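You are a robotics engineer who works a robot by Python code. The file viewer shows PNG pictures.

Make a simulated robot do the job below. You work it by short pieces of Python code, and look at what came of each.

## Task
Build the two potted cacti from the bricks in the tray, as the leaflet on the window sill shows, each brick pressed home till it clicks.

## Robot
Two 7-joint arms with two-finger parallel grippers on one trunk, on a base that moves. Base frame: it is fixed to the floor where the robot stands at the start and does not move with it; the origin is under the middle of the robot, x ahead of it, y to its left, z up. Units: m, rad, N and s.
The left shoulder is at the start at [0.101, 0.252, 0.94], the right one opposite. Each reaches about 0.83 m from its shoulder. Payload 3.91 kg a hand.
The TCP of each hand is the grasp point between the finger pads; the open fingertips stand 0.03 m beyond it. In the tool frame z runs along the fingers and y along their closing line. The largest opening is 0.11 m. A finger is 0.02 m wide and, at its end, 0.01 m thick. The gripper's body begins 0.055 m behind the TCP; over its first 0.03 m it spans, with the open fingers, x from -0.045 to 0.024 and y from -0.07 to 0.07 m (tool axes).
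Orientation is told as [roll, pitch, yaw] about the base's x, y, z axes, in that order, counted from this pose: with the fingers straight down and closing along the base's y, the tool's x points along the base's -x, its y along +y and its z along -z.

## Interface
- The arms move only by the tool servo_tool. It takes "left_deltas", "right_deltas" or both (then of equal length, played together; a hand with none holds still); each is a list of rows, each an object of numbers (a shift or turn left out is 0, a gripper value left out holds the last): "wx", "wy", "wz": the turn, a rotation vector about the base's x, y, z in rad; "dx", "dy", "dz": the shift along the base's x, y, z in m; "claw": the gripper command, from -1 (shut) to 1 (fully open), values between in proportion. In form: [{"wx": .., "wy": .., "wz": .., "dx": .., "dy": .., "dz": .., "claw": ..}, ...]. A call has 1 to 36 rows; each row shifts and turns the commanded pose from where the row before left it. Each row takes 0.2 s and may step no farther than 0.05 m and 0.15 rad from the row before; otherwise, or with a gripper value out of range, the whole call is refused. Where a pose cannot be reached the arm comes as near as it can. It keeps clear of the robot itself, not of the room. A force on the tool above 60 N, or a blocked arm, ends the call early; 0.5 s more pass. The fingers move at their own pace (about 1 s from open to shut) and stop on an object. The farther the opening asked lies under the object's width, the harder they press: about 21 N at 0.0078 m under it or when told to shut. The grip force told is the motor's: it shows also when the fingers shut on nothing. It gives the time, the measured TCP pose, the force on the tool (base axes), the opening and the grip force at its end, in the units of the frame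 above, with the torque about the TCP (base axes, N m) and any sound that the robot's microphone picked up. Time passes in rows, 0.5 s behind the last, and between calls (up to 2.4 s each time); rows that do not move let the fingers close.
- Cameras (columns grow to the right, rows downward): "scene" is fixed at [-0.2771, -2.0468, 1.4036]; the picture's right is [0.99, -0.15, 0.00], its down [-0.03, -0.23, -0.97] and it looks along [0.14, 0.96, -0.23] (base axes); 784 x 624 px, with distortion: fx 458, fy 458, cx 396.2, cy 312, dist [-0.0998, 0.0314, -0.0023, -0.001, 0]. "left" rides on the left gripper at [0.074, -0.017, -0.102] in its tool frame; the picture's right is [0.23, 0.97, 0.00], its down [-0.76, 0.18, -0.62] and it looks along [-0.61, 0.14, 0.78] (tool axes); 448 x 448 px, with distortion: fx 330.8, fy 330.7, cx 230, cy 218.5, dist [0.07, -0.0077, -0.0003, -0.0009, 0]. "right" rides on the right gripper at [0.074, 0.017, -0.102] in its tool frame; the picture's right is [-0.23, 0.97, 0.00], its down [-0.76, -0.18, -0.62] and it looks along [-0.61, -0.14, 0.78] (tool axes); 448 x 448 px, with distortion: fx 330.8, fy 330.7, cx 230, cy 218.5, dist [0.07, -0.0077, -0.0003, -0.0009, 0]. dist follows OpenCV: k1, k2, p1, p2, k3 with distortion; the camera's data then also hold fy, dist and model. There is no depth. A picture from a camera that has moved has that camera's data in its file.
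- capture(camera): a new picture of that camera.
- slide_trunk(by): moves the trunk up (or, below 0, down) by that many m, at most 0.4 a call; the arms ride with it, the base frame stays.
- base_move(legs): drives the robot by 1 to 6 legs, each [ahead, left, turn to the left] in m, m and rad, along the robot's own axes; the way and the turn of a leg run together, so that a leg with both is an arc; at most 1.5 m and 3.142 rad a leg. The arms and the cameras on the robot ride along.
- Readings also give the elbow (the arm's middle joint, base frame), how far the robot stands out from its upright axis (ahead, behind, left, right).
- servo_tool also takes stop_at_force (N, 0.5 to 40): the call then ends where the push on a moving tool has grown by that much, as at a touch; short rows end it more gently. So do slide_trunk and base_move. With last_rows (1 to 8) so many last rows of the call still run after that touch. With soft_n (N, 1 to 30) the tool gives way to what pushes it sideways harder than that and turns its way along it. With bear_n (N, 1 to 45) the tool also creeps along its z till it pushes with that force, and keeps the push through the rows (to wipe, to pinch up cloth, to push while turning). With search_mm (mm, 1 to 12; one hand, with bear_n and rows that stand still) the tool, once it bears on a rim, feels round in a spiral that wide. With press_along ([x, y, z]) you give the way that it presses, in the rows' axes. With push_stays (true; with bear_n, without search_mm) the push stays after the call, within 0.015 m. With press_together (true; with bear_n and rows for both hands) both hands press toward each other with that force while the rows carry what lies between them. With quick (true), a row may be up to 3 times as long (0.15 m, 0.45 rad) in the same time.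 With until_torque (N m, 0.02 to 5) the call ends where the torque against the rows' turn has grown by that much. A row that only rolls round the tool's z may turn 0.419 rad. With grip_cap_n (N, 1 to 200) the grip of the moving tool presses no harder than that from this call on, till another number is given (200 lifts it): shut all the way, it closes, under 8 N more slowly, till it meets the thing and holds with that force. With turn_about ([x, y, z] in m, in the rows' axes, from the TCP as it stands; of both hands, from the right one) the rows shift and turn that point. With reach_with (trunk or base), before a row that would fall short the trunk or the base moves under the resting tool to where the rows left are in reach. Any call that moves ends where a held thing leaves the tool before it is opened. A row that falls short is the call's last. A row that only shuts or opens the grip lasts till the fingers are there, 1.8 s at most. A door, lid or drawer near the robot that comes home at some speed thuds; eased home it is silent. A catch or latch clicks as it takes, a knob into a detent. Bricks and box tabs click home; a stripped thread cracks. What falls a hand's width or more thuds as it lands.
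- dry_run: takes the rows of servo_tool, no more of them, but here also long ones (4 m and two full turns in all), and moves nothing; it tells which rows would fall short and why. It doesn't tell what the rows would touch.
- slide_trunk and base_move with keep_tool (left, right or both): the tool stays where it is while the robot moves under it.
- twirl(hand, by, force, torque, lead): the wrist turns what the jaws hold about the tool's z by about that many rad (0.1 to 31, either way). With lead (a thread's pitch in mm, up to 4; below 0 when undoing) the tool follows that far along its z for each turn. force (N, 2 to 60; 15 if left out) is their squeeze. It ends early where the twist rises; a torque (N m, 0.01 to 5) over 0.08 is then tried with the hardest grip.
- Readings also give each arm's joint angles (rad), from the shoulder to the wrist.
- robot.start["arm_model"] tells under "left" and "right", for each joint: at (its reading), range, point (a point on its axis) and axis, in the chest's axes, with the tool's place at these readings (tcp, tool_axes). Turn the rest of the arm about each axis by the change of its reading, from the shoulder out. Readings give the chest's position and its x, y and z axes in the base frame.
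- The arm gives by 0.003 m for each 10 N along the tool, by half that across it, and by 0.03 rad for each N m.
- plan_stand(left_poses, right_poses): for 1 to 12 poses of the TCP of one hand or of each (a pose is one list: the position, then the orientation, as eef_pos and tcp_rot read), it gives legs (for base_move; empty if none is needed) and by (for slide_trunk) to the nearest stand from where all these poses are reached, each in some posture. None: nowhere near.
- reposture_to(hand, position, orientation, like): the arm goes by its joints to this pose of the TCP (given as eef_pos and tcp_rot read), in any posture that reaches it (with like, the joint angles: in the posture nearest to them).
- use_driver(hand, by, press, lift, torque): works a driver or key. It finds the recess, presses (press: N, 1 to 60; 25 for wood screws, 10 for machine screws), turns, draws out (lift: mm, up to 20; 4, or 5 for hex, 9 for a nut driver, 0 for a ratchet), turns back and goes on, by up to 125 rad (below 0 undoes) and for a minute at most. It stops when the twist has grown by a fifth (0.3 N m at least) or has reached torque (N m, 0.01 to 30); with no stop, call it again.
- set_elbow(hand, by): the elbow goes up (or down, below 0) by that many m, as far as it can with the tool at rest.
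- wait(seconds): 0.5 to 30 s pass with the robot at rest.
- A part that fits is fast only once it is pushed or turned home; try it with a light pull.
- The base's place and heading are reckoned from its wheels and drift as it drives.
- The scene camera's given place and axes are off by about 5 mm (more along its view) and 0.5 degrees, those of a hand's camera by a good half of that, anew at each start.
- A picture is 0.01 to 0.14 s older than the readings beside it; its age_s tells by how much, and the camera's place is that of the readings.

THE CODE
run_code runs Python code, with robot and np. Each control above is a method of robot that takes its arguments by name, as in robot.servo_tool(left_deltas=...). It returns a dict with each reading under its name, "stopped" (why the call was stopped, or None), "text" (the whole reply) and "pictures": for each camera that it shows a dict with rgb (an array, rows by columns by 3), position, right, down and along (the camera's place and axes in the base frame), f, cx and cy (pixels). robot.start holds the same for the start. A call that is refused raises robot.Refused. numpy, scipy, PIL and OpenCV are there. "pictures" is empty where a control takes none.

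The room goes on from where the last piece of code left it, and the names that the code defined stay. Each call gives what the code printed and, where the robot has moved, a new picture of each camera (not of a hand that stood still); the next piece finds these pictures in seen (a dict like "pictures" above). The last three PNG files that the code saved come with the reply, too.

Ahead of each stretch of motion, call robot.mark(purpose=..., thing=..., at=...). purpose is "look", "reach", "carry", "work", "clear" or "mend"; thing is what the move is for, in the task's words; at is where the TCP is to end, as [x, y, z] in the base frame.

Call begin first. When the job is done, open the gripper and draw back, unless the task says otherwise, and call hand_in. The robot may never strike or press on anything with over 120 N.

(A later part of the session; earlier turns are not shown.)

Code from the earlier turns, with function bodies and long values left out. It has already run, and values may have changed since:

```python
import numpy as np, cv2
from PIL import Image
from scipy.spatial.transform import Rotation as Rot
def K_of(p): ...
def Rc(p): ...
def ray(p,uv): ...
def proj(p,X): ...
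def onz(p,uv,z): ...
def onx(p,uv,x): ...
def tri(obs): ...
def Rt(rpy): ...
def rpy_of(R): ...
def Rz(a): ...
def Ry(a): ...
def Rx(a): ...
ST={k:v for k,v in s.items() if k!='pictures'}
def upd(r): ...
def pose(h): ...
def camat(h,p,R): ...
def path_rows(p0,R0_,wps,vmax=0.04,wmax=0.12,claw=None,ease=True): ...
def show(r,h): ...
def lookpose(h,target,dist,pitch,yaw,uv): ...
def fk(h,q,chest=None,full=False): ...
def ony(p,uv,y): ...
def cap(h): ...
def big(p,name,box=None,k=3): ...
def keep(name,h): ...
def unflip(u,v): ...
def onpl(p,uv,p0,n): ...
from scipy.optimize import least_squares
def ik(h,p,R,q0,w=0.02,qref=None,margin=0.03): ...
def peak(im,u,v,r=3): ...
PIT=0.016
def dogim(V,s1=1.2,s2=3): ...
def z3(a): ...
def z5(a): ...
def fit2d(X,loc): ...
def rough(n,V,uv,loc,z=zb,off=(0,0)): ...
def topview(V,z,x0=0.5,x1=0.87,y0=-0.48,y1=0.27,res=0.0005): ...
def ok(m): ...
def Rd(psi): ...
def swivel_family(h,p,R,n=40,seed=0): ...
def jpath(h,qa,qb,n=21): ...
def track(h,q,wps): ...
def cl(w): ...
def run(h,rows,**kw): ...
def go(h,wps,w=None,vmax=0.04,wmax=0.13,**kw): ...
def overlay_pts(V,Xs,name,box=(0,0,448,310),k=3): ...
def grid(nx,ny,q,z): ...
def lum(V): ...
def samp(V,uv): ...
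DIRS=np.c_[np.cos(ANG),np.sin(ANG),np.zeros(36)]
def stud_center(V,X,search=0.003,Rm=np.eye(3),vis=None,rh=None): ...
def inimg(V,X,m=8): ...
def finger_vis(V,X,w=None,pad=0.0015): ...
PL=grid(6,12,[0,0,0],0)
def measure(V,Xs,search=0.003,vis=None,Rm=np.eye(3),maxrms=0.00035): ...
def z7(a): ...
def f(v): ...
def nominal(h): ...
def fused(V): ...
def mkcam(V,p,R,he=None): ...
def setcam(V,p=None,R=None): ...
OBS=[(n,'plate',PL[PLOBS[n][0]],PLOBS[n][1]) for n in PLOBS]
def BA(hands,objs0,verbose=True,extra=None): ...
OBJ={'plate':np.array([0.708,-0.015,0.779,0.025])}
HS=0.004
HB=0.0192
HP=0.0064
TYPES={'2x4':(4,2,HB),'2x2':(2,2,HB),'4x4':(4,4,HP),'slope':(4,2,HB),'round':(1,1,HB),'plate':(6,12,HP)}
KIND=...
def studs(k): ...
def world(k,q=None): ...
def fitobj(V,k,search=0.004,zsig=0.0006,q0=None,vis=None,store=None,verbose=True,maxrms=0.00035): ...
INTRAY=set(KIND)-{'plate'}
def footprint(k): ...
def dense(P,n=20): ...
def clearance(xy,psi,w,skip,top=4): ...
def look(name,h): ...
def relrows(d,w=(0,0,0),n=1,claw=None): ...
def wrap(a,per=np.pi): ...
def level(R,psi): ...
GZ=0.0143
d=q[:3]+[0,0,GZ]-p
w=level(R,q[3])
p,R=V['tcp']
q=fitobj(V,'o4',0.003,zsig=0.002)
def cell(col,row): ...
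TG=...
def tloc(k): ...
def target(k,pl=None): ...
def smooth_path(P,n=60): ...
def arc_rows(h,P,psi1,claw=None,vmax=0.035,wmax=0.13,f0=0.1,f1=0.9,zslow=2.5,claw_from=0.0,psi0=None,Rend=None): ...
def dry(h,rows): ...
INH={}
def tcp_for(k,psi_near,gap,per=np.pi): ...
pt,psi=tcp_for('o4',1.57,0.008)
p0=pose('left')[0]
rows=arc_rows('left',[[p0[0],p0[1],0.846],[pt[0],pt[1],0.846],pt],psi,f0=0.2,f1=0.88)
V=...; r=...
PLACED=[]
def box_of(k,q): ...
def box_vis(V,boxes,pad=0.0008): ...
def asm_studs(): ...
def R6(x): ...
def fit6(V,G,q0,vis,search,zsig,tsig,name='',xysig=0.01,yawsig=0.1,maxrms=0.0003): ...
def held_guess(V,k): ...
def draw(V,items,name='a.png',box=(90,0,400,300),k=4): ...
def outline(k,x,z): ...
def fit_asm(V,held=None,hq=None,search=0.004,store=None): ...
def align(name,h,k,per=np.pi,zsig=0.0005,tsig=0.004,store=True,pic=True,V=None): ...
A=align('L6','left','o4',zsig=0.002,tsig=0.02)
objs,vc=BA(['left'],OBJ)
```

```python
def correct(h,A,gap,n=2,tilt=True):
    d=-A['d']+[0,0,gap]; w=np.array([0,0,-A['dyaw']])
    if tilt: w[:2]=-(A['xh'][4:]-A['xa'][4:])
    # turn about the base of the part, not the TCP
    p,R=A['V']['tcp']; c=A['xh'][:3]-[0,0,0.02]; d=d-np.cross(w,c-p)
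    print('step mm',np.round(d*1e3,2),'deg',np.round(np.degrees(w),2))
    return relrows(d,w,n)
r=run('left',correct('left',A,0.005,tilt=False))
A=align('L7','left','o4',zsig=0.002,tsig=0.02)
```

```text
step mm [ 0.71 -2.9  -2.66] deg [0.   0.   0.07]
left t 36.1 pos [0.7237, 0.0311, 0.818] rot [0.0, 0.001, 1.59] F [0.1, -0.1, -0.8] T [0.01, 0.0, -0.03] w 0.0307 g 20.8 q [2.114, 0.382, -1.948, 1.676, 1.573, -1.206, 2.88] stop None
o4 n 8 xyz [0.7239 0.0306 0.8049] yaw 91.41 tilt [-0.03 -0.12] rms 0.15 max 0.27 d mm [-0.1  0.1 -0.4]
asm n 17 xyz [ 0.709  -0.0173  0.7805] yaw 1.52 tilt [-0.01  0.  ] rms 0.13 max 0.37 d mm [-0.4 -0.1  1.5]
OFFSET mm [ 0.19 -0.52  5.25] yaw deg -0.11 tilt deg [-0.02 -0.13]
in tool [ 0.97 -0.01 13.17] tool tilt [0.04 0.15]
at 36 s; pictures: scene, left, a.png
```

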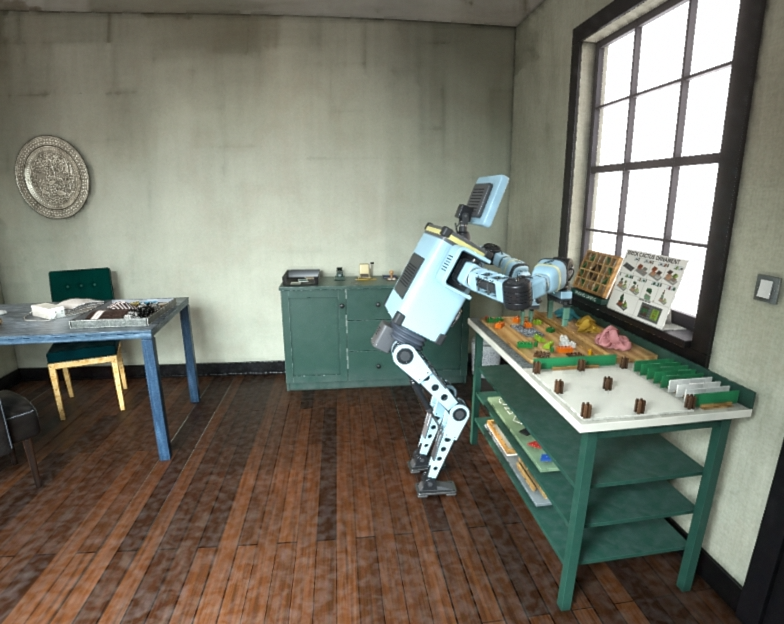

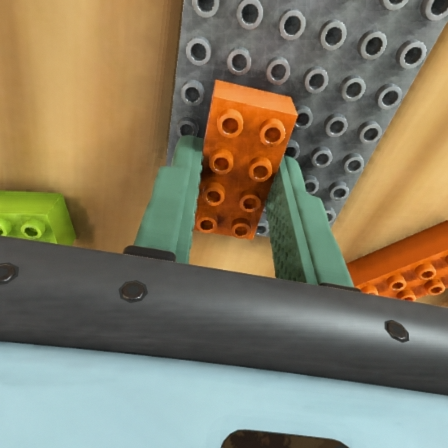

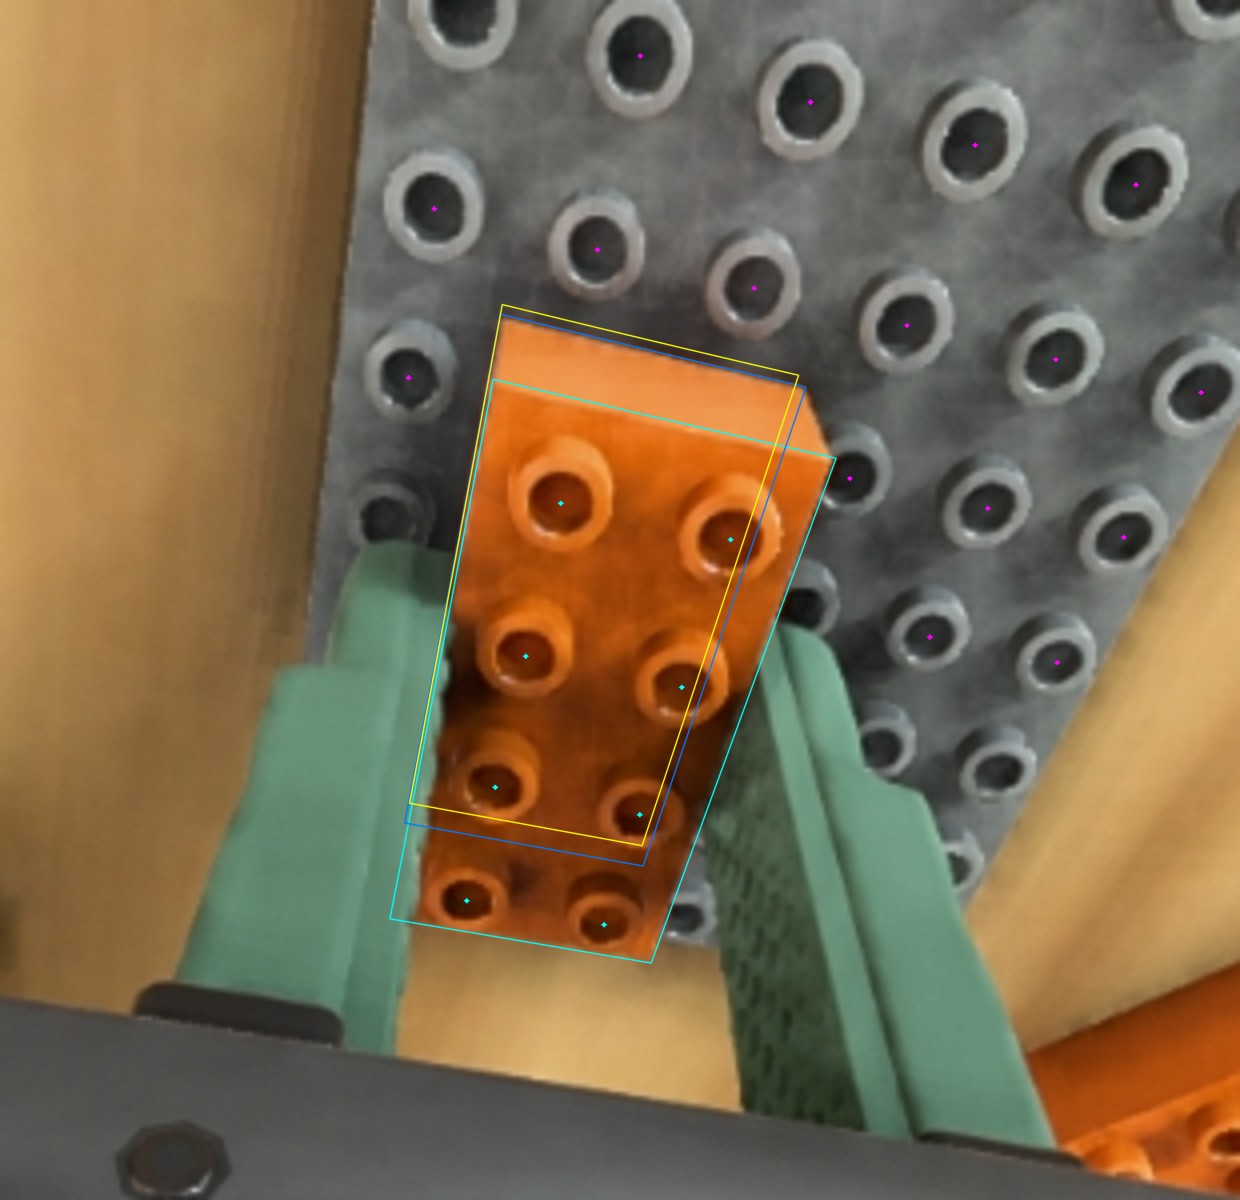

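```python
robot.mark(purpose='work',thing='orange 2x4 brick, pressed home',at=[0.7237,0.0315,0.8125])
d=-A['d']
rows=relrows([d[0]*0.8,d[1]*0.8,-0.001],[0,0,-A['dyaw']],1)+relrows([0,0,-0.0105],n=7)
r=run('left',rows,stop_at_force=18)
print(r['text'])
A=align('L8','left','o4',zsig=0.002,tsig=0.02,store=False)
```

```text
left t 38.2 pos [0.7215, 0.0299, 0.8157] rot [-0.003, -0.001, 1.59] F [0.2, 0.0, 0.5] T [-0.03, 0.02, -0.01] w 0.0306 g 21.7 q [2.108, 0.375, -1.957, 1.672, 1.569, -1.201, 2.883] stop stopped in row 8 (left hand): the force on the tool changed by as much as was asked; the commanded pose now lies on the row's line, as far along as the tool got
  >> stopped in row 8 (left hand): the force on the tool changed by as much as was asked; the commanded pose now lies on the row's line, as far along as the tool got
clock: 38.2
left_eef_pos: [0.7215, 0.0299, 0.8157]
left_tcp_rot: [-0.003, -0.001, 1.59]
left_contact_force: [0.2, 0.0, 0.5]
left_ft_torque: [-0.03, 0.02, -0.01]
left_width: 0.0306
left_grasp_force: 21.7
left_joint angles: [2.108, 0.375, -1.957, 1.672, 1.569, -1.201, 2.883]
left_elbow: [0.6161, 0.2984, 1.1183]
right_eef_pos: [0.6209, -0.4602, 0.9702]
right_tcp_rot: [-0.005, 0.002, 0.003]
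right_contact_force: [-0.6, 0.6, -0.4]
right_ft_torque: [0.03, -0.03, -0.03]
right_width: 0.1101
right_grasp_force: 0.1
right_joint angles: [1.585, 1.41, -0.901, 2.121, 1.606, -1.775, 0.682]
right_elbow: [0.3643, -0.6273, 1.0971]
left joints allow a turn about the tool's z of: [5.76, 0.0]
trunk travel left (down, up): [-0.381, 0.134]
robot x, y, heading: [0.2247, -0.0474, -0.0]
stands out: [0.553, 0.298, 0.42, 0.648]
chest position: [0.277, -0.0489, 1.1258]
chest axes: [[0.8786, -0.0038, -0.4776], [0.0043, 1.0, 0.0], [0.4776, -0.002, 0.8786]]
stopped in row 8 (left hand): the force on the tool changed by as much as was asked; the commanded pose now lies on the row's line, as far along as the tool got
o4 n 8 xyz [0.722  0.0298 0.8031] yaw 91.26 tilt [ 0.33 -0.29] rms 0.14 max 0.26 d mm [-0.1  0.1 -0.4]
asm n 17 xyz [ 0.7076 -0.0176  0.78  ] yaw 1.58 tilt [-0.03 -0.02] rms 0.13 max 0.37 d mm [-1.8 -0.4  0.9]
OFFSET mm [-0.23 -0.88  3.97] yaw deg -0.31 tilt deg [ 0.35 -0.27]
in tool [ 1.01  0.01 13.15] tool tilt [-0.1  -0.08]
at 38 s; pictures: scene, a.png
```

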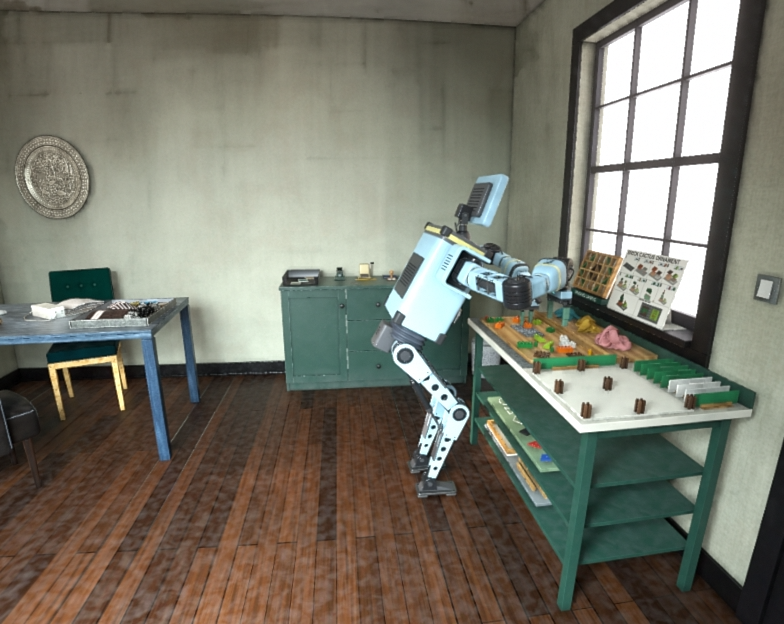

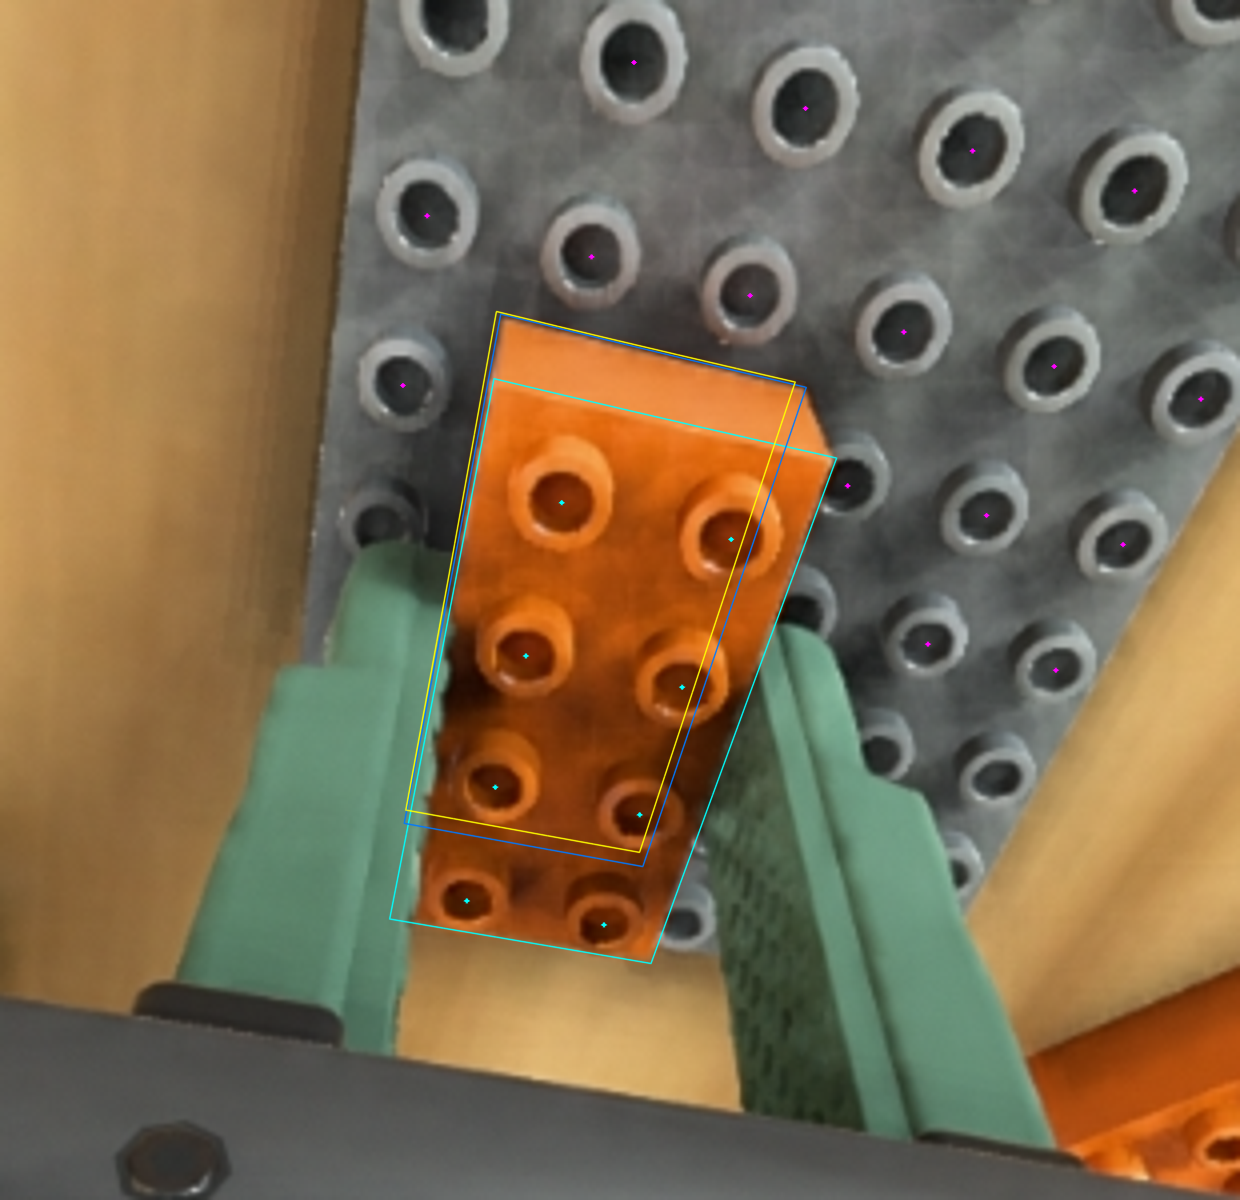

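```python
robot.mark(purpose='work',thing='orange 2x4 brick, pressed home',at=[0.722,0.031,0.8125])
r=run('left',correct('left',A,0.0046,n=1,tilt=False))
A=align('L9','left','o4',zsig=0.002,tsig=0.02,store=False,pic=False)
print(fitobj(A['V'],'lime',0.003),fitobj(A['V'],'o2',0.003))
```

```text
step mm [0.2  0.89 0.63] deg [0.   0.   0.31]
left t 38.6 pos [0.7237, 0.0331, 0.8163] rot [0.0, 0.006, 1.601] F [0.4, 0.3, -0.7] T [0.02, 0.04, -0.01] w 0.0306 g 20.9 q [2.107, 0.384, -1.953, 1.674, 1.571, -1.196, 2.887] stop None
o4 n 8 xyz [0.7239 0.032  0.8031] yaw 91.88 tilt [-0.11 -0.12] rms 0.15 max 0.27 d mm [-0.1  0.1 -0.4]
asm n 17 xyz [ 0.7095 -0.0168  0.78  ] yaw 1.68 tilt [-0.03 -0.1 ] rms 0.1 max 0.23 d mm [0.  0.4 1. ]
OFFSET mm [-0.13  0.25  3.89] yaw deg 0.2 tilt deg [-0.08 -0.02]
in tool [ 0.98  0.01 13.16] tool tilt [0.06 0.35]
lime n 1 xyz [0.8204 0.1007 0.7919] yaw 10.77 rms 0.0 max 0.0 moved mm [0.7 1.7 0. ]
o2 not seen
[0.8204 0.1007 0.7919 0.188 ] None
at 39 s; pictures: scene
```

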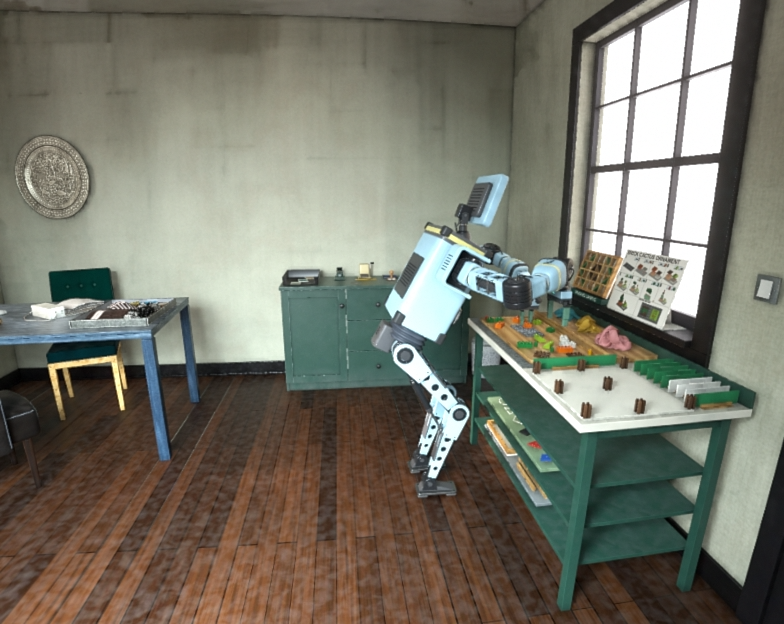

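```python
r=run('left',[dict(dz=0.0)]*3,bear_n=25,search_mm=2)
A=align('L10','left','o4',zsig=0.002,tsig=0.02,store=False)
```

```text
left t 55.6 pos [0.7215, 0.0306, 0.8136] rot [-0.007, 0.007, 1.61] F [1.4, -2.1, 9.2] T [0.07, 0.0, -0.06] w 0.0306 g 20.4 q [2.058, 0.398, -1.894, 1.682, 1.517, -1.237, 2.909] stop None
  >> the left tool went since the first touch: [-0.0019, -0.0016, -0.001]
o4 n 8 xyz [0.722  0.0293 0.8006] yaw 92.27 tilt [-0.16 -0.43] rms 0.2 max 0.49 d mm [-0.2  0.2 -0.3]
asm n 17 xyz [ 0.708  -0.0195  0.7793] yaw 2.34 tilt [-0.08 -0.02] rms 0.12 max 0.35 d mm [-1.4 -2.4  0.2]
OFFSET mm [0.08 0.17 2.23] yaw deg -0.07 tilt deg [-0.08 -0.41]
in tool [ 0.96  0.03 13.11] tool tilt [-0.41  0.41]
at 56 s; pictures: scene, a.png
```

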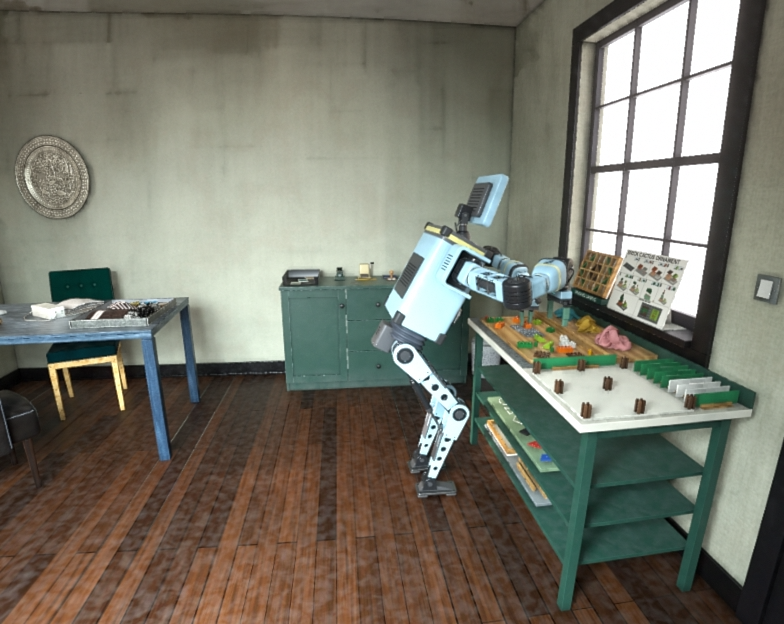

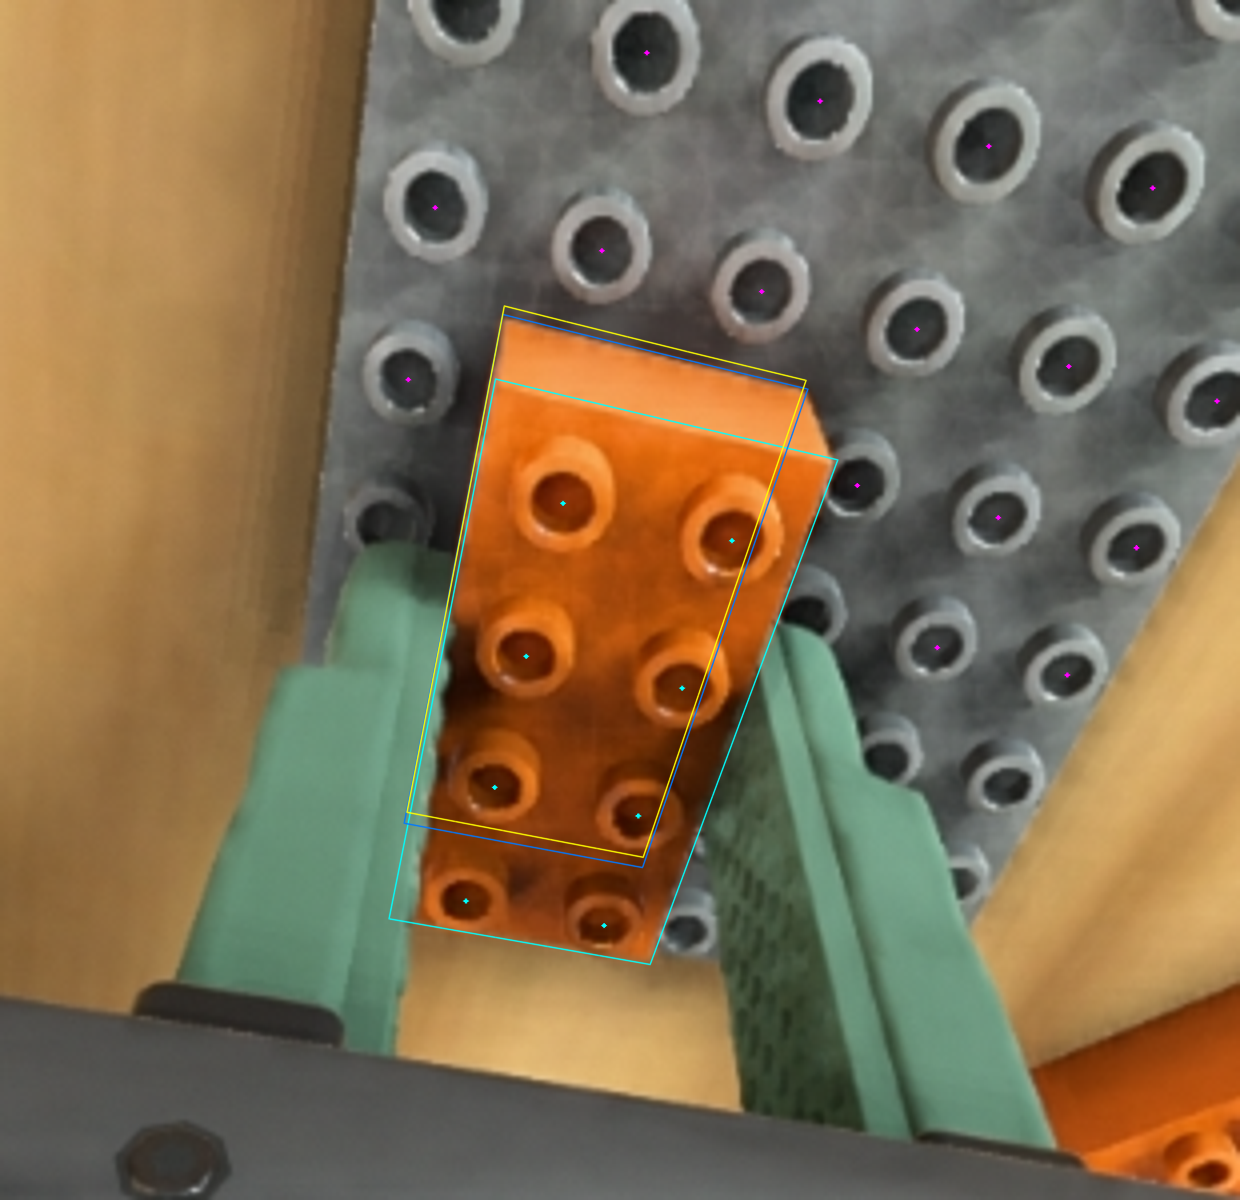

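```python
r=run('left',[dict(dz=0.0)]*5,bear_n=28)
A=align('L11','left','o4',zsig=0.002,tsig=0.02,store=False,pic=False)
```

```text
left t 57.0 pos [0.7233, 0.0311, 0.8102] rot [-0.003, 0.01, 1.604] F [-2.9, 1.2, 25.8] T [0.07, 0.11, 0.09] w 0.0307 g 21.4 q [2.046, 0.398, -1.89, 1.67, 1.515, -1.236, 2.894] stop None
  >> heard: click
o4 n 8 xyz [0.7224 0.0298 0.7987] yaw 92.03 tilt [ 0.23 -0.4 ] rms 0.17 max 0.33 d mm [-0.1  0.   0.9]
asm n 17 xyz [ 0.7082 -0.0188  0.7796] yaw 2.25 tilt [-0.01 -0.01] rms 0.1 max 0.2 d mm [-1.2 -1.6  0.5]
OFFSET mm [ 0.22  0.11 -0.07] yaw deg -0.22 tilt deg [ 0.24 -0.4 ]
in tool [ 1.13  0.02 11.87] tool tilt [-0.14  0.59]
at 57 s; pictures: scene, left
```

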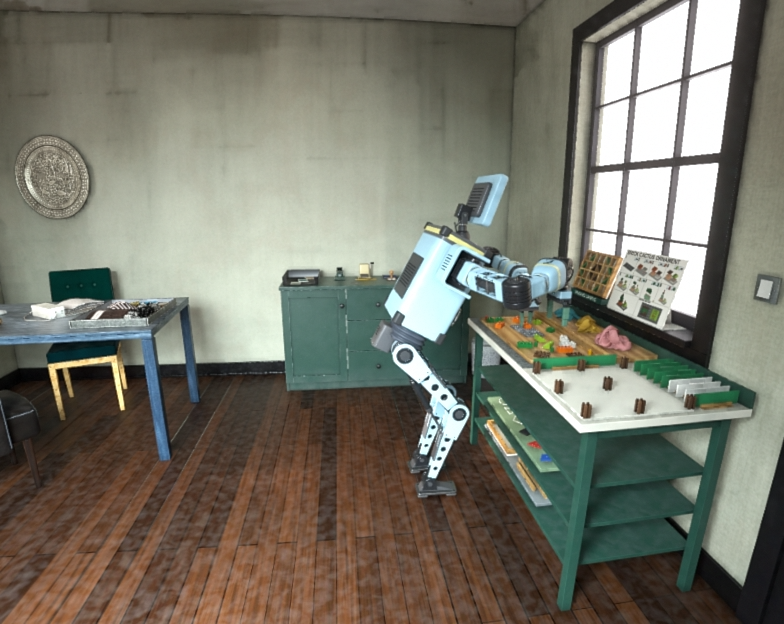

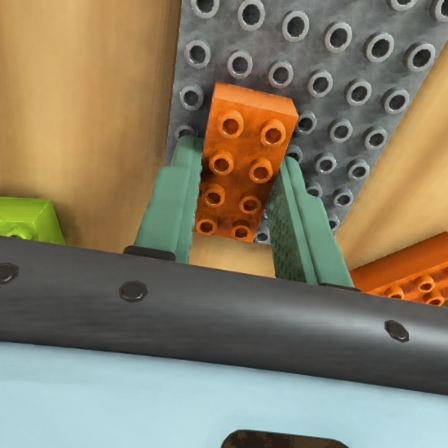

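```python
PLACED.append('o4'); OBJ['plate']=A['xa'][:4].copy()
r=upd(robot.wait(seconds=0.5)); show(r,'left'); print(r['text'].split('\n')[-1])
q=OBJ['o1']; print(q,clearance(q,q[3]-np.pi/2,0.076,'o1'))
```

```text
left t 57.5 pos [0.7233, 0.0311, 0.8102] rot [-0.003, 0.01, 1.604] F [-2.6, 1.7, 25.9] T [0.04, 0.12, 0.1] w 0.0307 g 21.1 q [2.046, 0.398, -1.89, 1.67, 1.515, -1.236, 2.894] stop None
chest axes: [[0.8793, -0.0036, -0.4762], [0.0042, 1.0, 0.0001], [0.4762, -0.0021, 0.8793]]
[0.6037 0.0798 0.7918 0.8918] [(11.4, 'rim', -1), (26.7, 'g2', 1), (34.5, 'plate', 1), (43.3, 'g1', 1)]
at 58 s; pictures: scene
```

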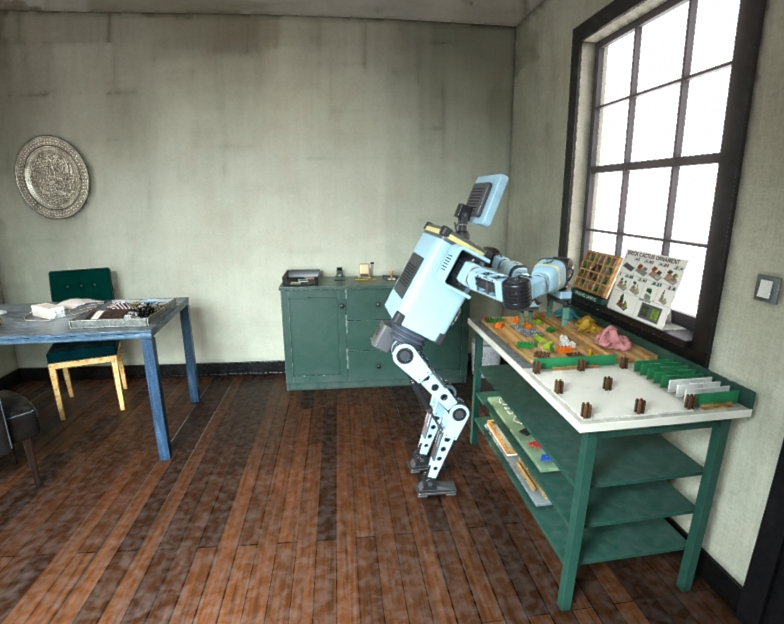

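```python
robot.mark(purpose='clear',thing='orange 2x4 brick',at=[0.723,0.031,0.84])
r=run('left',[dict(dz=0.003)])
```

```text
left t 58.1 pos [0.7234, 0.0311, 0.8102] rot [-0.003, 0.01, 1.604] F [-1.9, 0.0, 19.5] T [0.1, -0.01, 0.07] w 0.0306 g 20.6 q [2.044, 0.398, -1.887, 1.672, 1.513, -1.239, 2.894] stop None
at 58 s; pictures: scene
```

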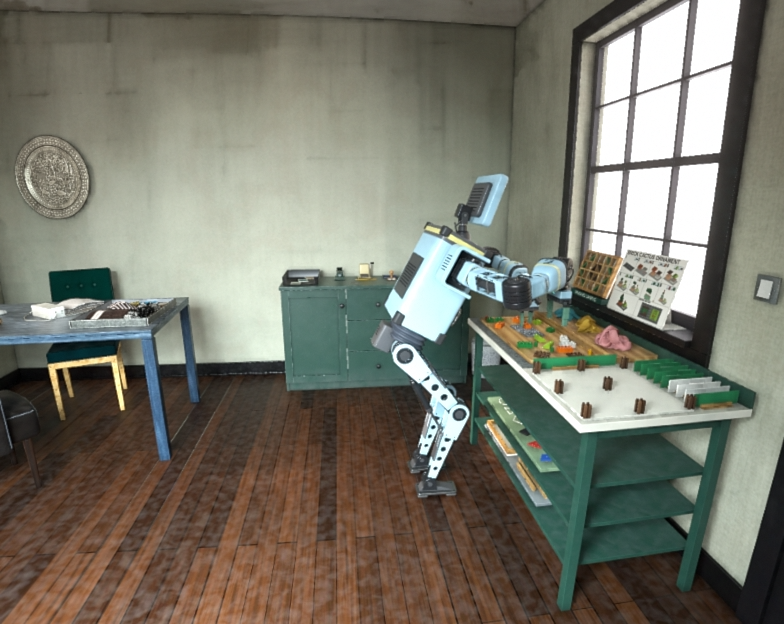

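```python
def release_rows(h,w_open):
    fz=max(ST[h+'_contact_force'][2],0)
    up=fz*0.00031
    return [dict(dz=float(up)),dict(dz=0.0),dict(claw=cl(w_open))]
def to_hover(h,k,psi,w,ztr,w_open=None,dxy=(0,0),zh=None,label='',via=None,psi0=None):
    q=OBJ[k]; zh=q[2]+0.037 if zh is None else zh
    p0=pose(h)[0]; tgt=np.array([q[0]+dxy[0],q[1]+dxy[1],zh])
    if w_open is not None:
        robot.mark(purpose='clear',thing='the brick just pressed home',at=[float(p0[0]),float(p0[1]),float(ztr)])
        run(h,release_rows(h,w_open)); p0=pose(h)[0]
    P=([[p0[0],p0[1],ztr]] if p0[2]<ztr-0.003 else [])+(via or [])+[[tgt[0],tgt[1],max(zh+0.012,min(ztr,zh+0.03))],tgt]
    lift=max(ztr-p0[2],0)*2.5; tot=lift+np.linalg.norm(tgt[:2]-p0[:2])+0.04
    f0=min(0.5,lift/tot*0.9)
    rows=arc_rows(h,P,psi,claw=cl(w),f0=f0,f1=0.92,claw_from=f0,vmax=0.042,psi0=psi0)
    print('rows',len(rows))
    assert dry(h,rows)
    robot.mark(purpose='reach',thing=label,at=[float(tgt[0]),float(tgt[1]),float(q[2]+GZ)])
    return run(h,rows)
NV=[100]
def vname(h): NV[0]+=1; return h[0].upper()+str(NV[0])
def sight(h,k,search=0.005,pic=True,zsig=0.001):
    n=vname(h); V=look(n,h); q=fitobj(V,k,search,zsig=zsig,store=None)
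    if q is not None:
        OBJ[k]=q; p,R=V['tcp']; print('in tool',np.round(R.T@(q[:3]-p)*1e3,2),'yaw',round(np.degrees(wrap(q[3]-rpy_of(R)[2],np.pi/2)),2),'tool tilt',np.round(np.degrees(rpy_of(R)[:2]),2))
    if pic: draw(V,[('pts',world(k),(0,255,255)),('ln',outline(k,OBJ[k],'top'),(0,255,255)),('ln',outline(k,OBJ[k],'bot'),(0,120,255))],box=(60,0,410,290),k=3)
    V['name']=n
    return V
to_hover('left','o1',OBJ['o1'][3]-np.pi/2,0.076,0.845,w_open=0.044,label='orange 2x4 brick')
V=sight('left','o1')
```

```text
left t 59.0 pos [0.7211, 0.0321, 0.8091] rot [-0.003, 0.002, 1.594] F [0.9, -0.8, 5.6] T [0.03, 0.15, 0.03] w 0.0445 g 0.1 q [2.044, 0.4, -1.89, 1.677, 1.508, -1.243, 2.892] stop None
rows 33
left t 65.9 pos [0.6036, 0.0804, 0.8251] rot [0.006, 0.002, -0.678] F [-0.5, 1.3, -0.5] T [0.01, -0.02, 0.03] w 0.0755 g 0.1 q [2.15, 0.602, -2.0, 2.194, 1.393, -1.227, 0.935] stop None
o1 n 8 xyz [0.6035 0.0804 0.7913] yaw 50.77 rms 0.07 max 0.13 moved mm [-0.1  0.6 -0.4]
in tool [ 0.03 -0.69 33.53] yaw -0.41 tool tilt [0.38 0.18]
at 66 s; pictures: scene, left, a.png
```

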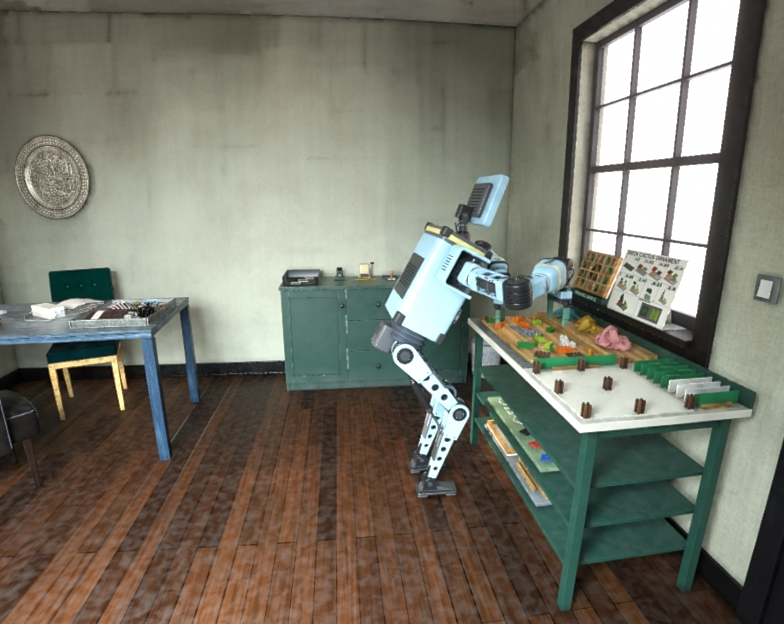

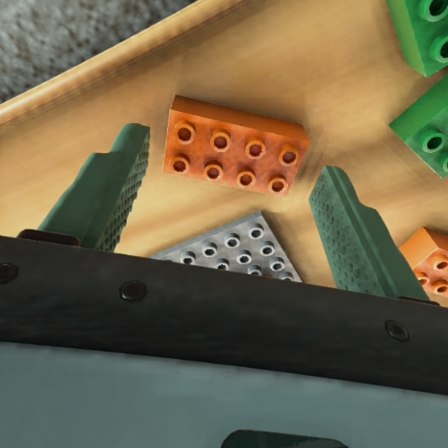

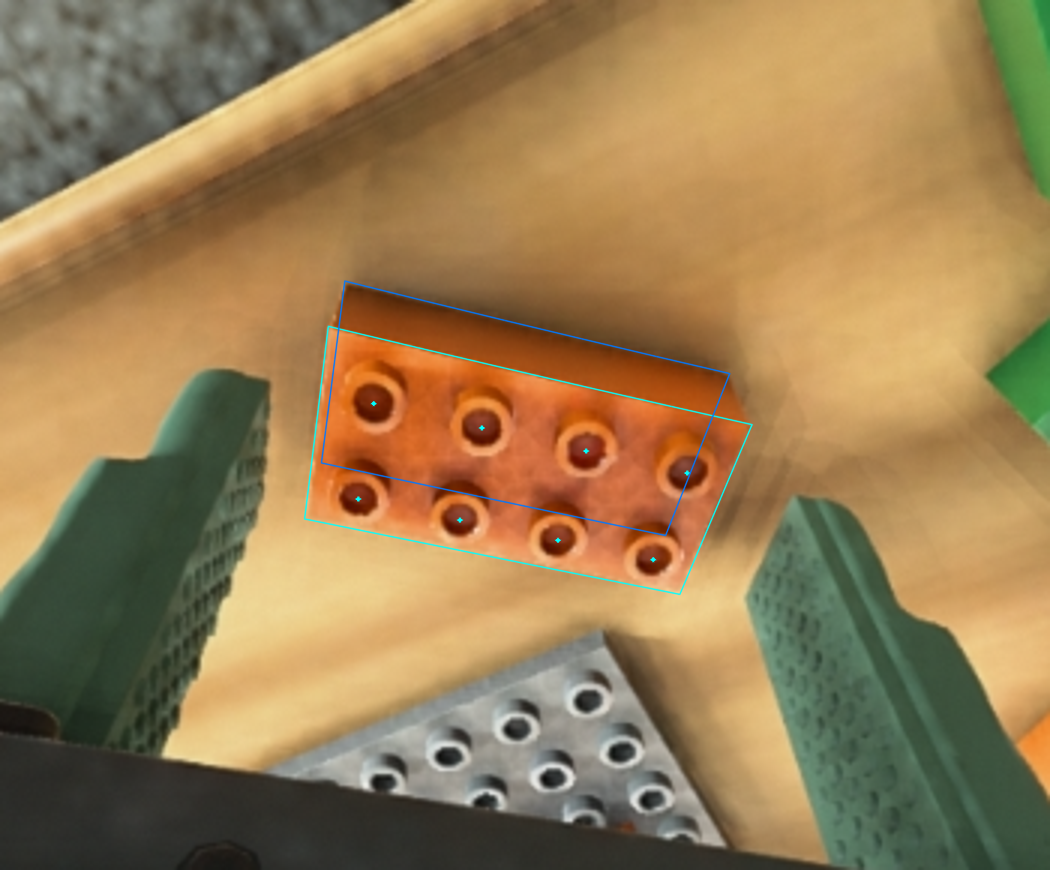

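```python
def arc_rows(h,P,psi1,claw=None,vmax=0.035,wmax=0.14,f0=0.1,f1=0.9,zslow=2.5,claw_from=0.0,psi0=None,Rend=None):
    p0,R0_=pose(h); C=smooth_path([p0]+list(P))
    psi0=rpy_of(R0_)[2] if psi0 is None else psi0
    dl=np.linalg.norm(np.diff(C,axis=0)*[1,1,zslow],axis=1); cum=np.r_[0,np.cumsum(dl)]
    uu=np.linspace(0,1,401); gg=np.clip((uu-f0)/(f1-f0),0,1)
    cost=np.maximum(np.diff(uu)*cum[-1]/vmax,np.diff(gg)*abs(psi1-psi0)/wmax); cc=np.r_[0,np.cumsum(cost)]
    n=max(int(np.ceil(cc[-1]+1.2)),3)
    tilt0=Rot.from_matrix(R0_@Rd(psi0).T).as_rotvec()
    tilt1=np.zeros(3) if Rend is None else Rot.from_matrix(Rend@Rd(psi1).T).as_rotvec()
    while True:
        w=np.ones(n); w[0]=0.6; w[-1]=0.35
        if n>5: w[-2]=0.75
        u=np.interp(np.r_[0,np.cumsum(w)]/w.sum()*cc[-1],cc,uu)
        Ps=np.array([np.interp(u*cum[-1],cum,C[:,j]) for j in range(3)]).T
        g=np.clip((u-f0)/(f1-f0),0,1)
        Rs=[Rot.from_rotvec(tilt0*(1-a)+tilt1*a).as_matrix()@Rd(psi0+(psi1-psi0)*a) for a in g]
        rows=[]
        for i in range(n):
            d=Ps[i+1]-Ps[i]; w_=Rot.from_matrix(Rs[i+1]@Rs[i].T).as_rotvec()
            r=dict(dx=float(d[0]),dy=float(d[1]),dz=float(d[2]),wx=float(w_[0]),wy=float(w_[1]),wz=float(w_[2]))
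            if claw is not None and u[i]>=claw_from: r['claw']=float(claw)
            rows.append(r)
        if max(np.linalg.norm([r['wx'],r['wy'],r['wz']]) for r in rows)<0.148 and max(np.linalg.norm([r['dx'],r['dy'],r['dz']]) for r in rows)<0.049: return rows
        n+=1
KC=0.00044
def release_rows(h,w_open):
    fz=max(ST[h+'_contact_force'][2],0)
    return [dict(dz=float(fz*KC)),dict(dz=0.0),dict(claw=cl(w_open))]
GZ=0.015
def grasp(h,k,V,psi,gz=GZ,offx=0.0,offy=0.0,zsig=0.0015):
    """offx: wanted place of the part along the tool's x"""
    p,R=V['tcp']; q=OBJ[k]
    d=q[:3]-Rd(psi)@[offx,offy,gz]-p; w=level(R,psi); print('step',np.round(d*1e3,1),np.round(np.degrees(w),2))
    rows=relrows(d*[1,1,0.2],w,1)+relrows(d*[0,0,0.8],n=3)
    r=run(h,rows,stop_at_force=6)
    if r['stopped'] is not None: return None
    r=run(h,[dict(claw=-1.0)])
    V=look(vname(h),h); p,R=V['tcp']
    q2=fitobj(V,k,0.003,zsig=zsig,q0=np.r_[p+R@[offx,0,gz],q[3]])
    INH[k]=(R.T@(q2[:3]-p),q2[3]-rpy_of(R)[2]); INTRAY.discard(k); OBJ[k]=q2
    print('in hand',np.round(INH[k][0]*1e3,2),round(np.degrees(wrap(INH[k][1],np.pi/2)),2))
    return V
def carry(h,k,psi_near,ztr,label,gap=0.008,side=(0,0),per=np.pi,psi0=None,via=None,f1=0.85):
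    pt,psi=tcp_for(k,psi_near,gap,per); pt=pt+np.r_[side,0]; p0=pose(h)[0]
    P=[[p0[0],p0[1],max(ztr,p0[2]+0.03)]]+(via or [])+[[pt[0],pt[1],max(ztr,pt[2]+0.012)],pt]
    Pa=np.array([p0]+P); L=np.linalg.norm(np.diff(Pa,axis=0)*[1,1,2.5],axis=1)
    f0=min(0.028*2.5/L.sum(),0.5); f1=1-0.8*L[-1]/L.sum()
    rows=arc_rows(h,P,psi,f0=f0,f1=f1,psi0=psi0); print('rows',len(rows),'to',pt,round(np.degrees(psi),1))
    assert dry(h,rows)
    robot.mark(purpose='carry',thing=label,at=[float(v) for v in tcp_for(k,psi_near,0,per)[0]])
    return run(h,rows)
V=grasp('left','o1',V,OBJ['o1'][3]-np.pi/2)
if V is not None:
    carry('left','o1',0,0.848,'orange 2x4 brick',gap=0.007,side=(-0.003,0))
    A=align(vname('left'),'left','o1',zsig=0.002,tsig=0.01,store=False)
```

```text
step [ -0.4  -0.3 -18.5] [-0.41  0.1  -0.41]
left t 67.2 pos [0.6045, 0.0801, 0.8072] rot [-0.001, -0.001, -0.685] F [-0.2, 1.0, -0.3] T [-0.02, 0.02, -0.01] w 0.0755 g 0.1 q [2.108, 0.588, -2.033, 2.168, 1.344, -1.189, 0.934] stop None
left t 68.2 pos [0.6045, 0.0802, 0.8074] rot [-0.001, -0.001, -0.685] F [0.0, -0.1, -0.7] T [-0.01, 0.02, -0.03] w 0.0629 g 20.8 q [2.108, 0.59, -2.032, 2.168, 1.344, -1.189, 0.934] stop None
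o1 n 8 xyz [0.604  0.0801 0.7921] yaw 50.8 rms 0.06 max 0.12 moved mm [-0.1  0.1 -0.2]
in hand [ 0.17 -0.02 15.17] 0.03
rows 10 to [0.6875 0.0286 0.8209] 2.2
left t 70.8 pos [0.6874, 0.0265, 0.8295] rot [-0.001, -0.012, 0.042] F [-3.4, 1.4, 15.6] T [0.28, -0.08, -0.02] w 0.0629 g 21.4 q [2.1, 0.412, -1.918, 1.82, 1.506, -1.239, 1.463] stop None
o1 n 8 xyz [0.6857 0.0264 0.8156] yaw 92.45 tilt [ 0.27 -8.47] rms 0.16 max 0.35 d mm [-1.9 -0.1  1.5]
asm n 25 xyz [ 0.7045 -0.0182  0.7798] yaw 2.63 tilt [-0.03 -0.09] rms 0.11 max 0.26 d mm [-3.7  0.6  0.2]
OFFSET mm [ 2.63 -2.61 16.99] yaw deg -0.18 tilt deg [ 0.31 -8.38]
in tool [ 2.02 -0.04 13.61] tool tilt [-0.04 -0.64]
at 71 s; pictures: scene, left, a.png
```

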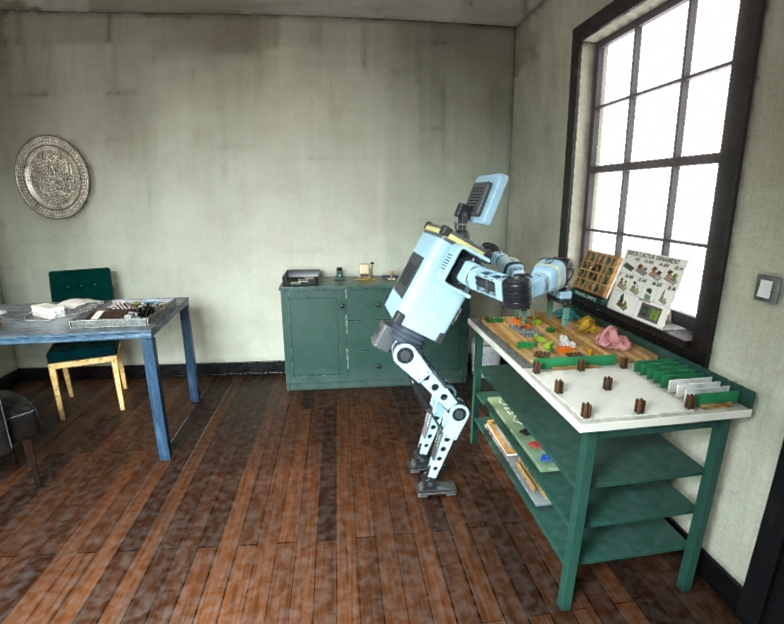

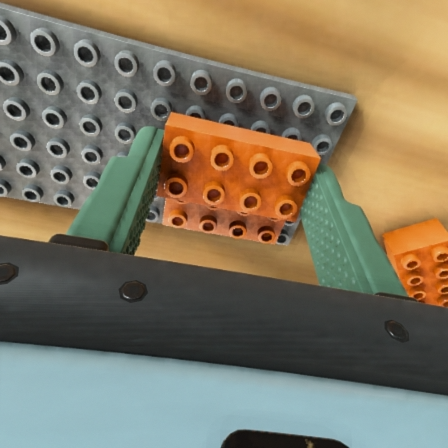

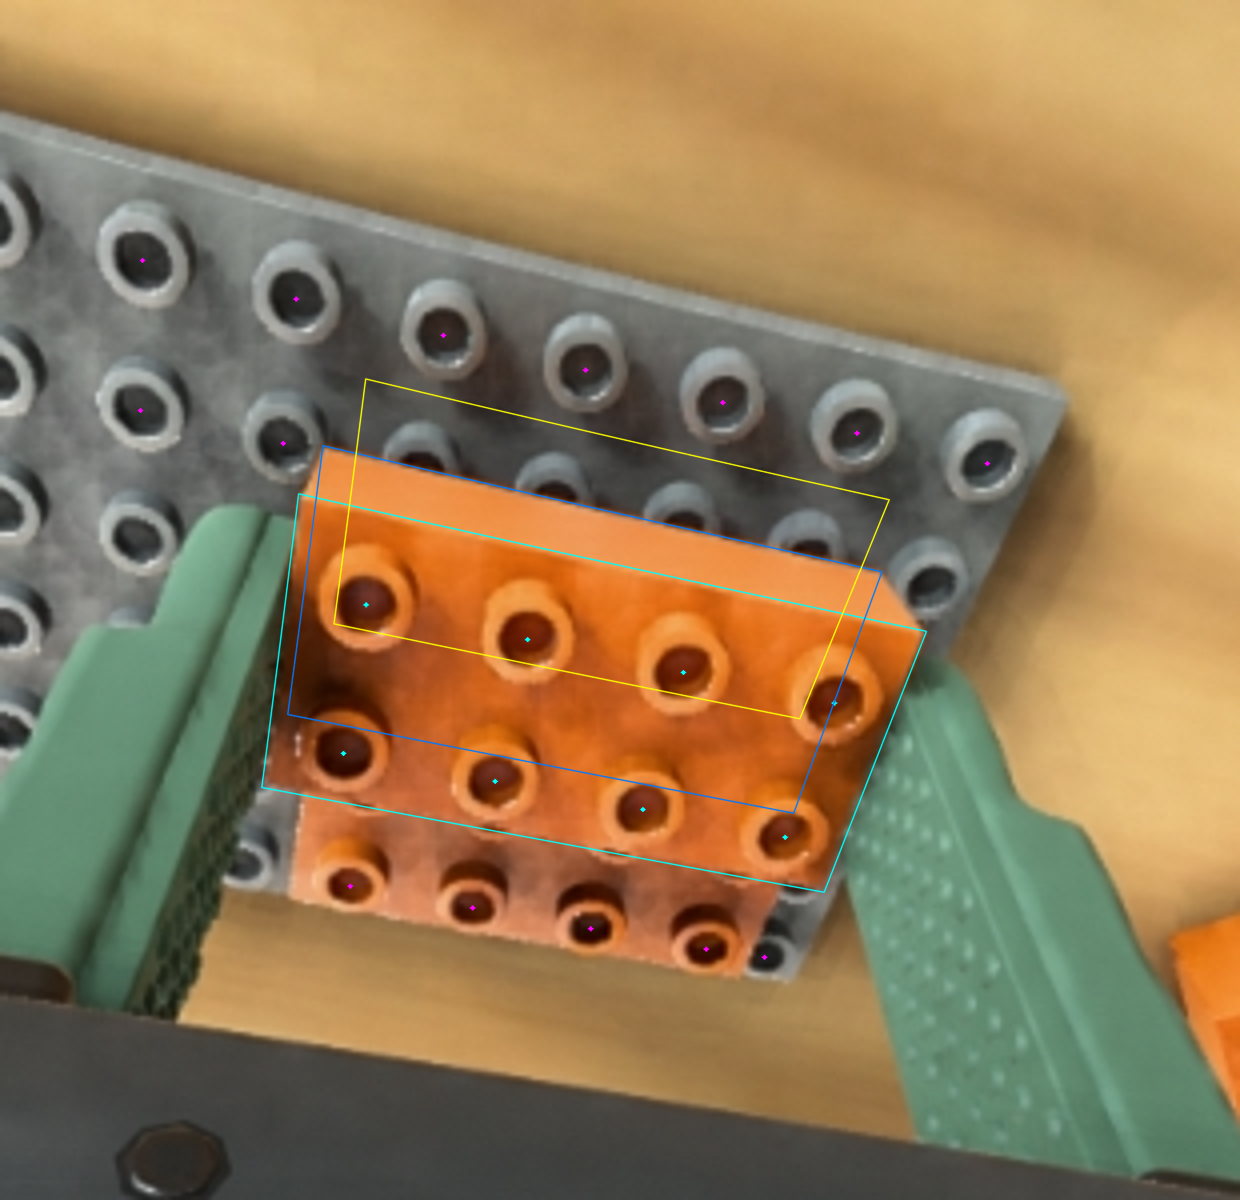

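```python
OBJ['plate']=A['xa'][:4].copy()
p,R=A['V']['tcp']; xh=A['xh']
INH['o1']=(R.T@(xh[:3]-p),xh[3]-rpy_of(R)[2]); INR={'o1':R.T@R6(xh)}
def held_guess(V,k):
    p,R=V['tcp']; off,dy=INH[k]
    if k in INR:
        M=R@INR[k]; yaw=np.arctan2(M[1,0],M[0,0]); t=Rot.from_matrix(M@Rz(-yaw)).as_rotvec()
        return np.r_[p+R@off,yaw,t[:2]]
    return np.r_[p+R@off,rpy_of(R)[2]+dy,0,0]
def fit6(V,G,q0,vis,search,zsig,tsig,name='',xysig=0.01,yawsig=0.1,maxrms=0.0003):
    x=np.r_[q0,0,0][:6].astype(float); x00=x.copy()
    for se in(search,0.0008):
        m=measure(V,G@R6(x).T+x[:3],se,vis=vis(x),maxrms=maxrms)
        if not m: print(name,'not seen'); return None,None
        idx=np.array(list(m)); uv=np.array([m[i][0] for i in idx])
        sg=np.array([xysig,xysig,zsig,yawsig,tsig,tsig])
        f=lambda x:np.r_[(proj(V,G[idx]@R6(x).T+x[:3])-uv).ravel()/0.15,(x-x00)/sg]
        o=least_squares(f,x,loss='soft_l1',f_scale=2.5,x_scale=[1e-3,1e-3,1e-3,1e-2,1e-2,1e-2])
        o=least_squares(f,o.x,loss='cauchy',f_scale=2.5,x_scale=[1e-3,1e-3,1e-3,1e-2,1e-2,1e-2]); x=o.x
    res=np.linalg.norm(o.fun[:-6].reshape(-1,2),axis=1)*0.15
    print(name,'n',len(idx),'xyz',np.round(x[:3],4),'yaw',round(np.degrees(x[3]),2),'tilt',np.round(np.degrees(x[4:]),2),'rms',np.sqrt((res**2).mean()).round(2),'max',res.max().round(2),'d mm',np.round((x-x00)[:3]*1e3,1))
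    g=res<0.6
    return x,(G[idx][g],uv[g])
robot.mark(purpose='mend',thing='orange 2x4 brick, tipped in the fingers',at=[0.684,0.029,0.832])
rows=relrows([0,0,0.0125],n=2)+relrows([-0.004,0,-0.002],[0,np.radians(7.8),0],n=3)
r=run('left',rows)
A=align(vname('left'),'left','o1',zsig=0.002,tsig=0.03,store=False)
```

```text
left t 72.2 pos [0.6832, 0.027, 0.8307] rot [0.002, 0.132, 0.042] F [0.0, -0.1, -0.3] T [-0.02, -0.02, -0.01] w 0.0626 g 20.8 q [2.072, 0.407, -1.876, 1.738, 1.66, -1.3, 1.347] stop None
o1 n 8 xyz [0.679  0.0275 0.8171] yaw 92.42 tilt [ 0.29 -1.  ] rms 0.19 max 0.46 d mm [-0.1 -0.   0.1]
asm n 27 xyz [ 0.7046 -0.0178  0.7792] yaw 2.58 tilt [ 0.12 -0.14] rms 0.23 max 0.57 d mm [ 0.1  0.4 -0.6]
OFFSET mm [-7.1  -1.51 18.68] yaw deg -0.16 tilt deg [ 0.18 -0.86]
in tool [ 2.16 -0.04 13.56] tool tilt [0.14 7.63]
at 72 s; pictures: scene, left, a.png
```

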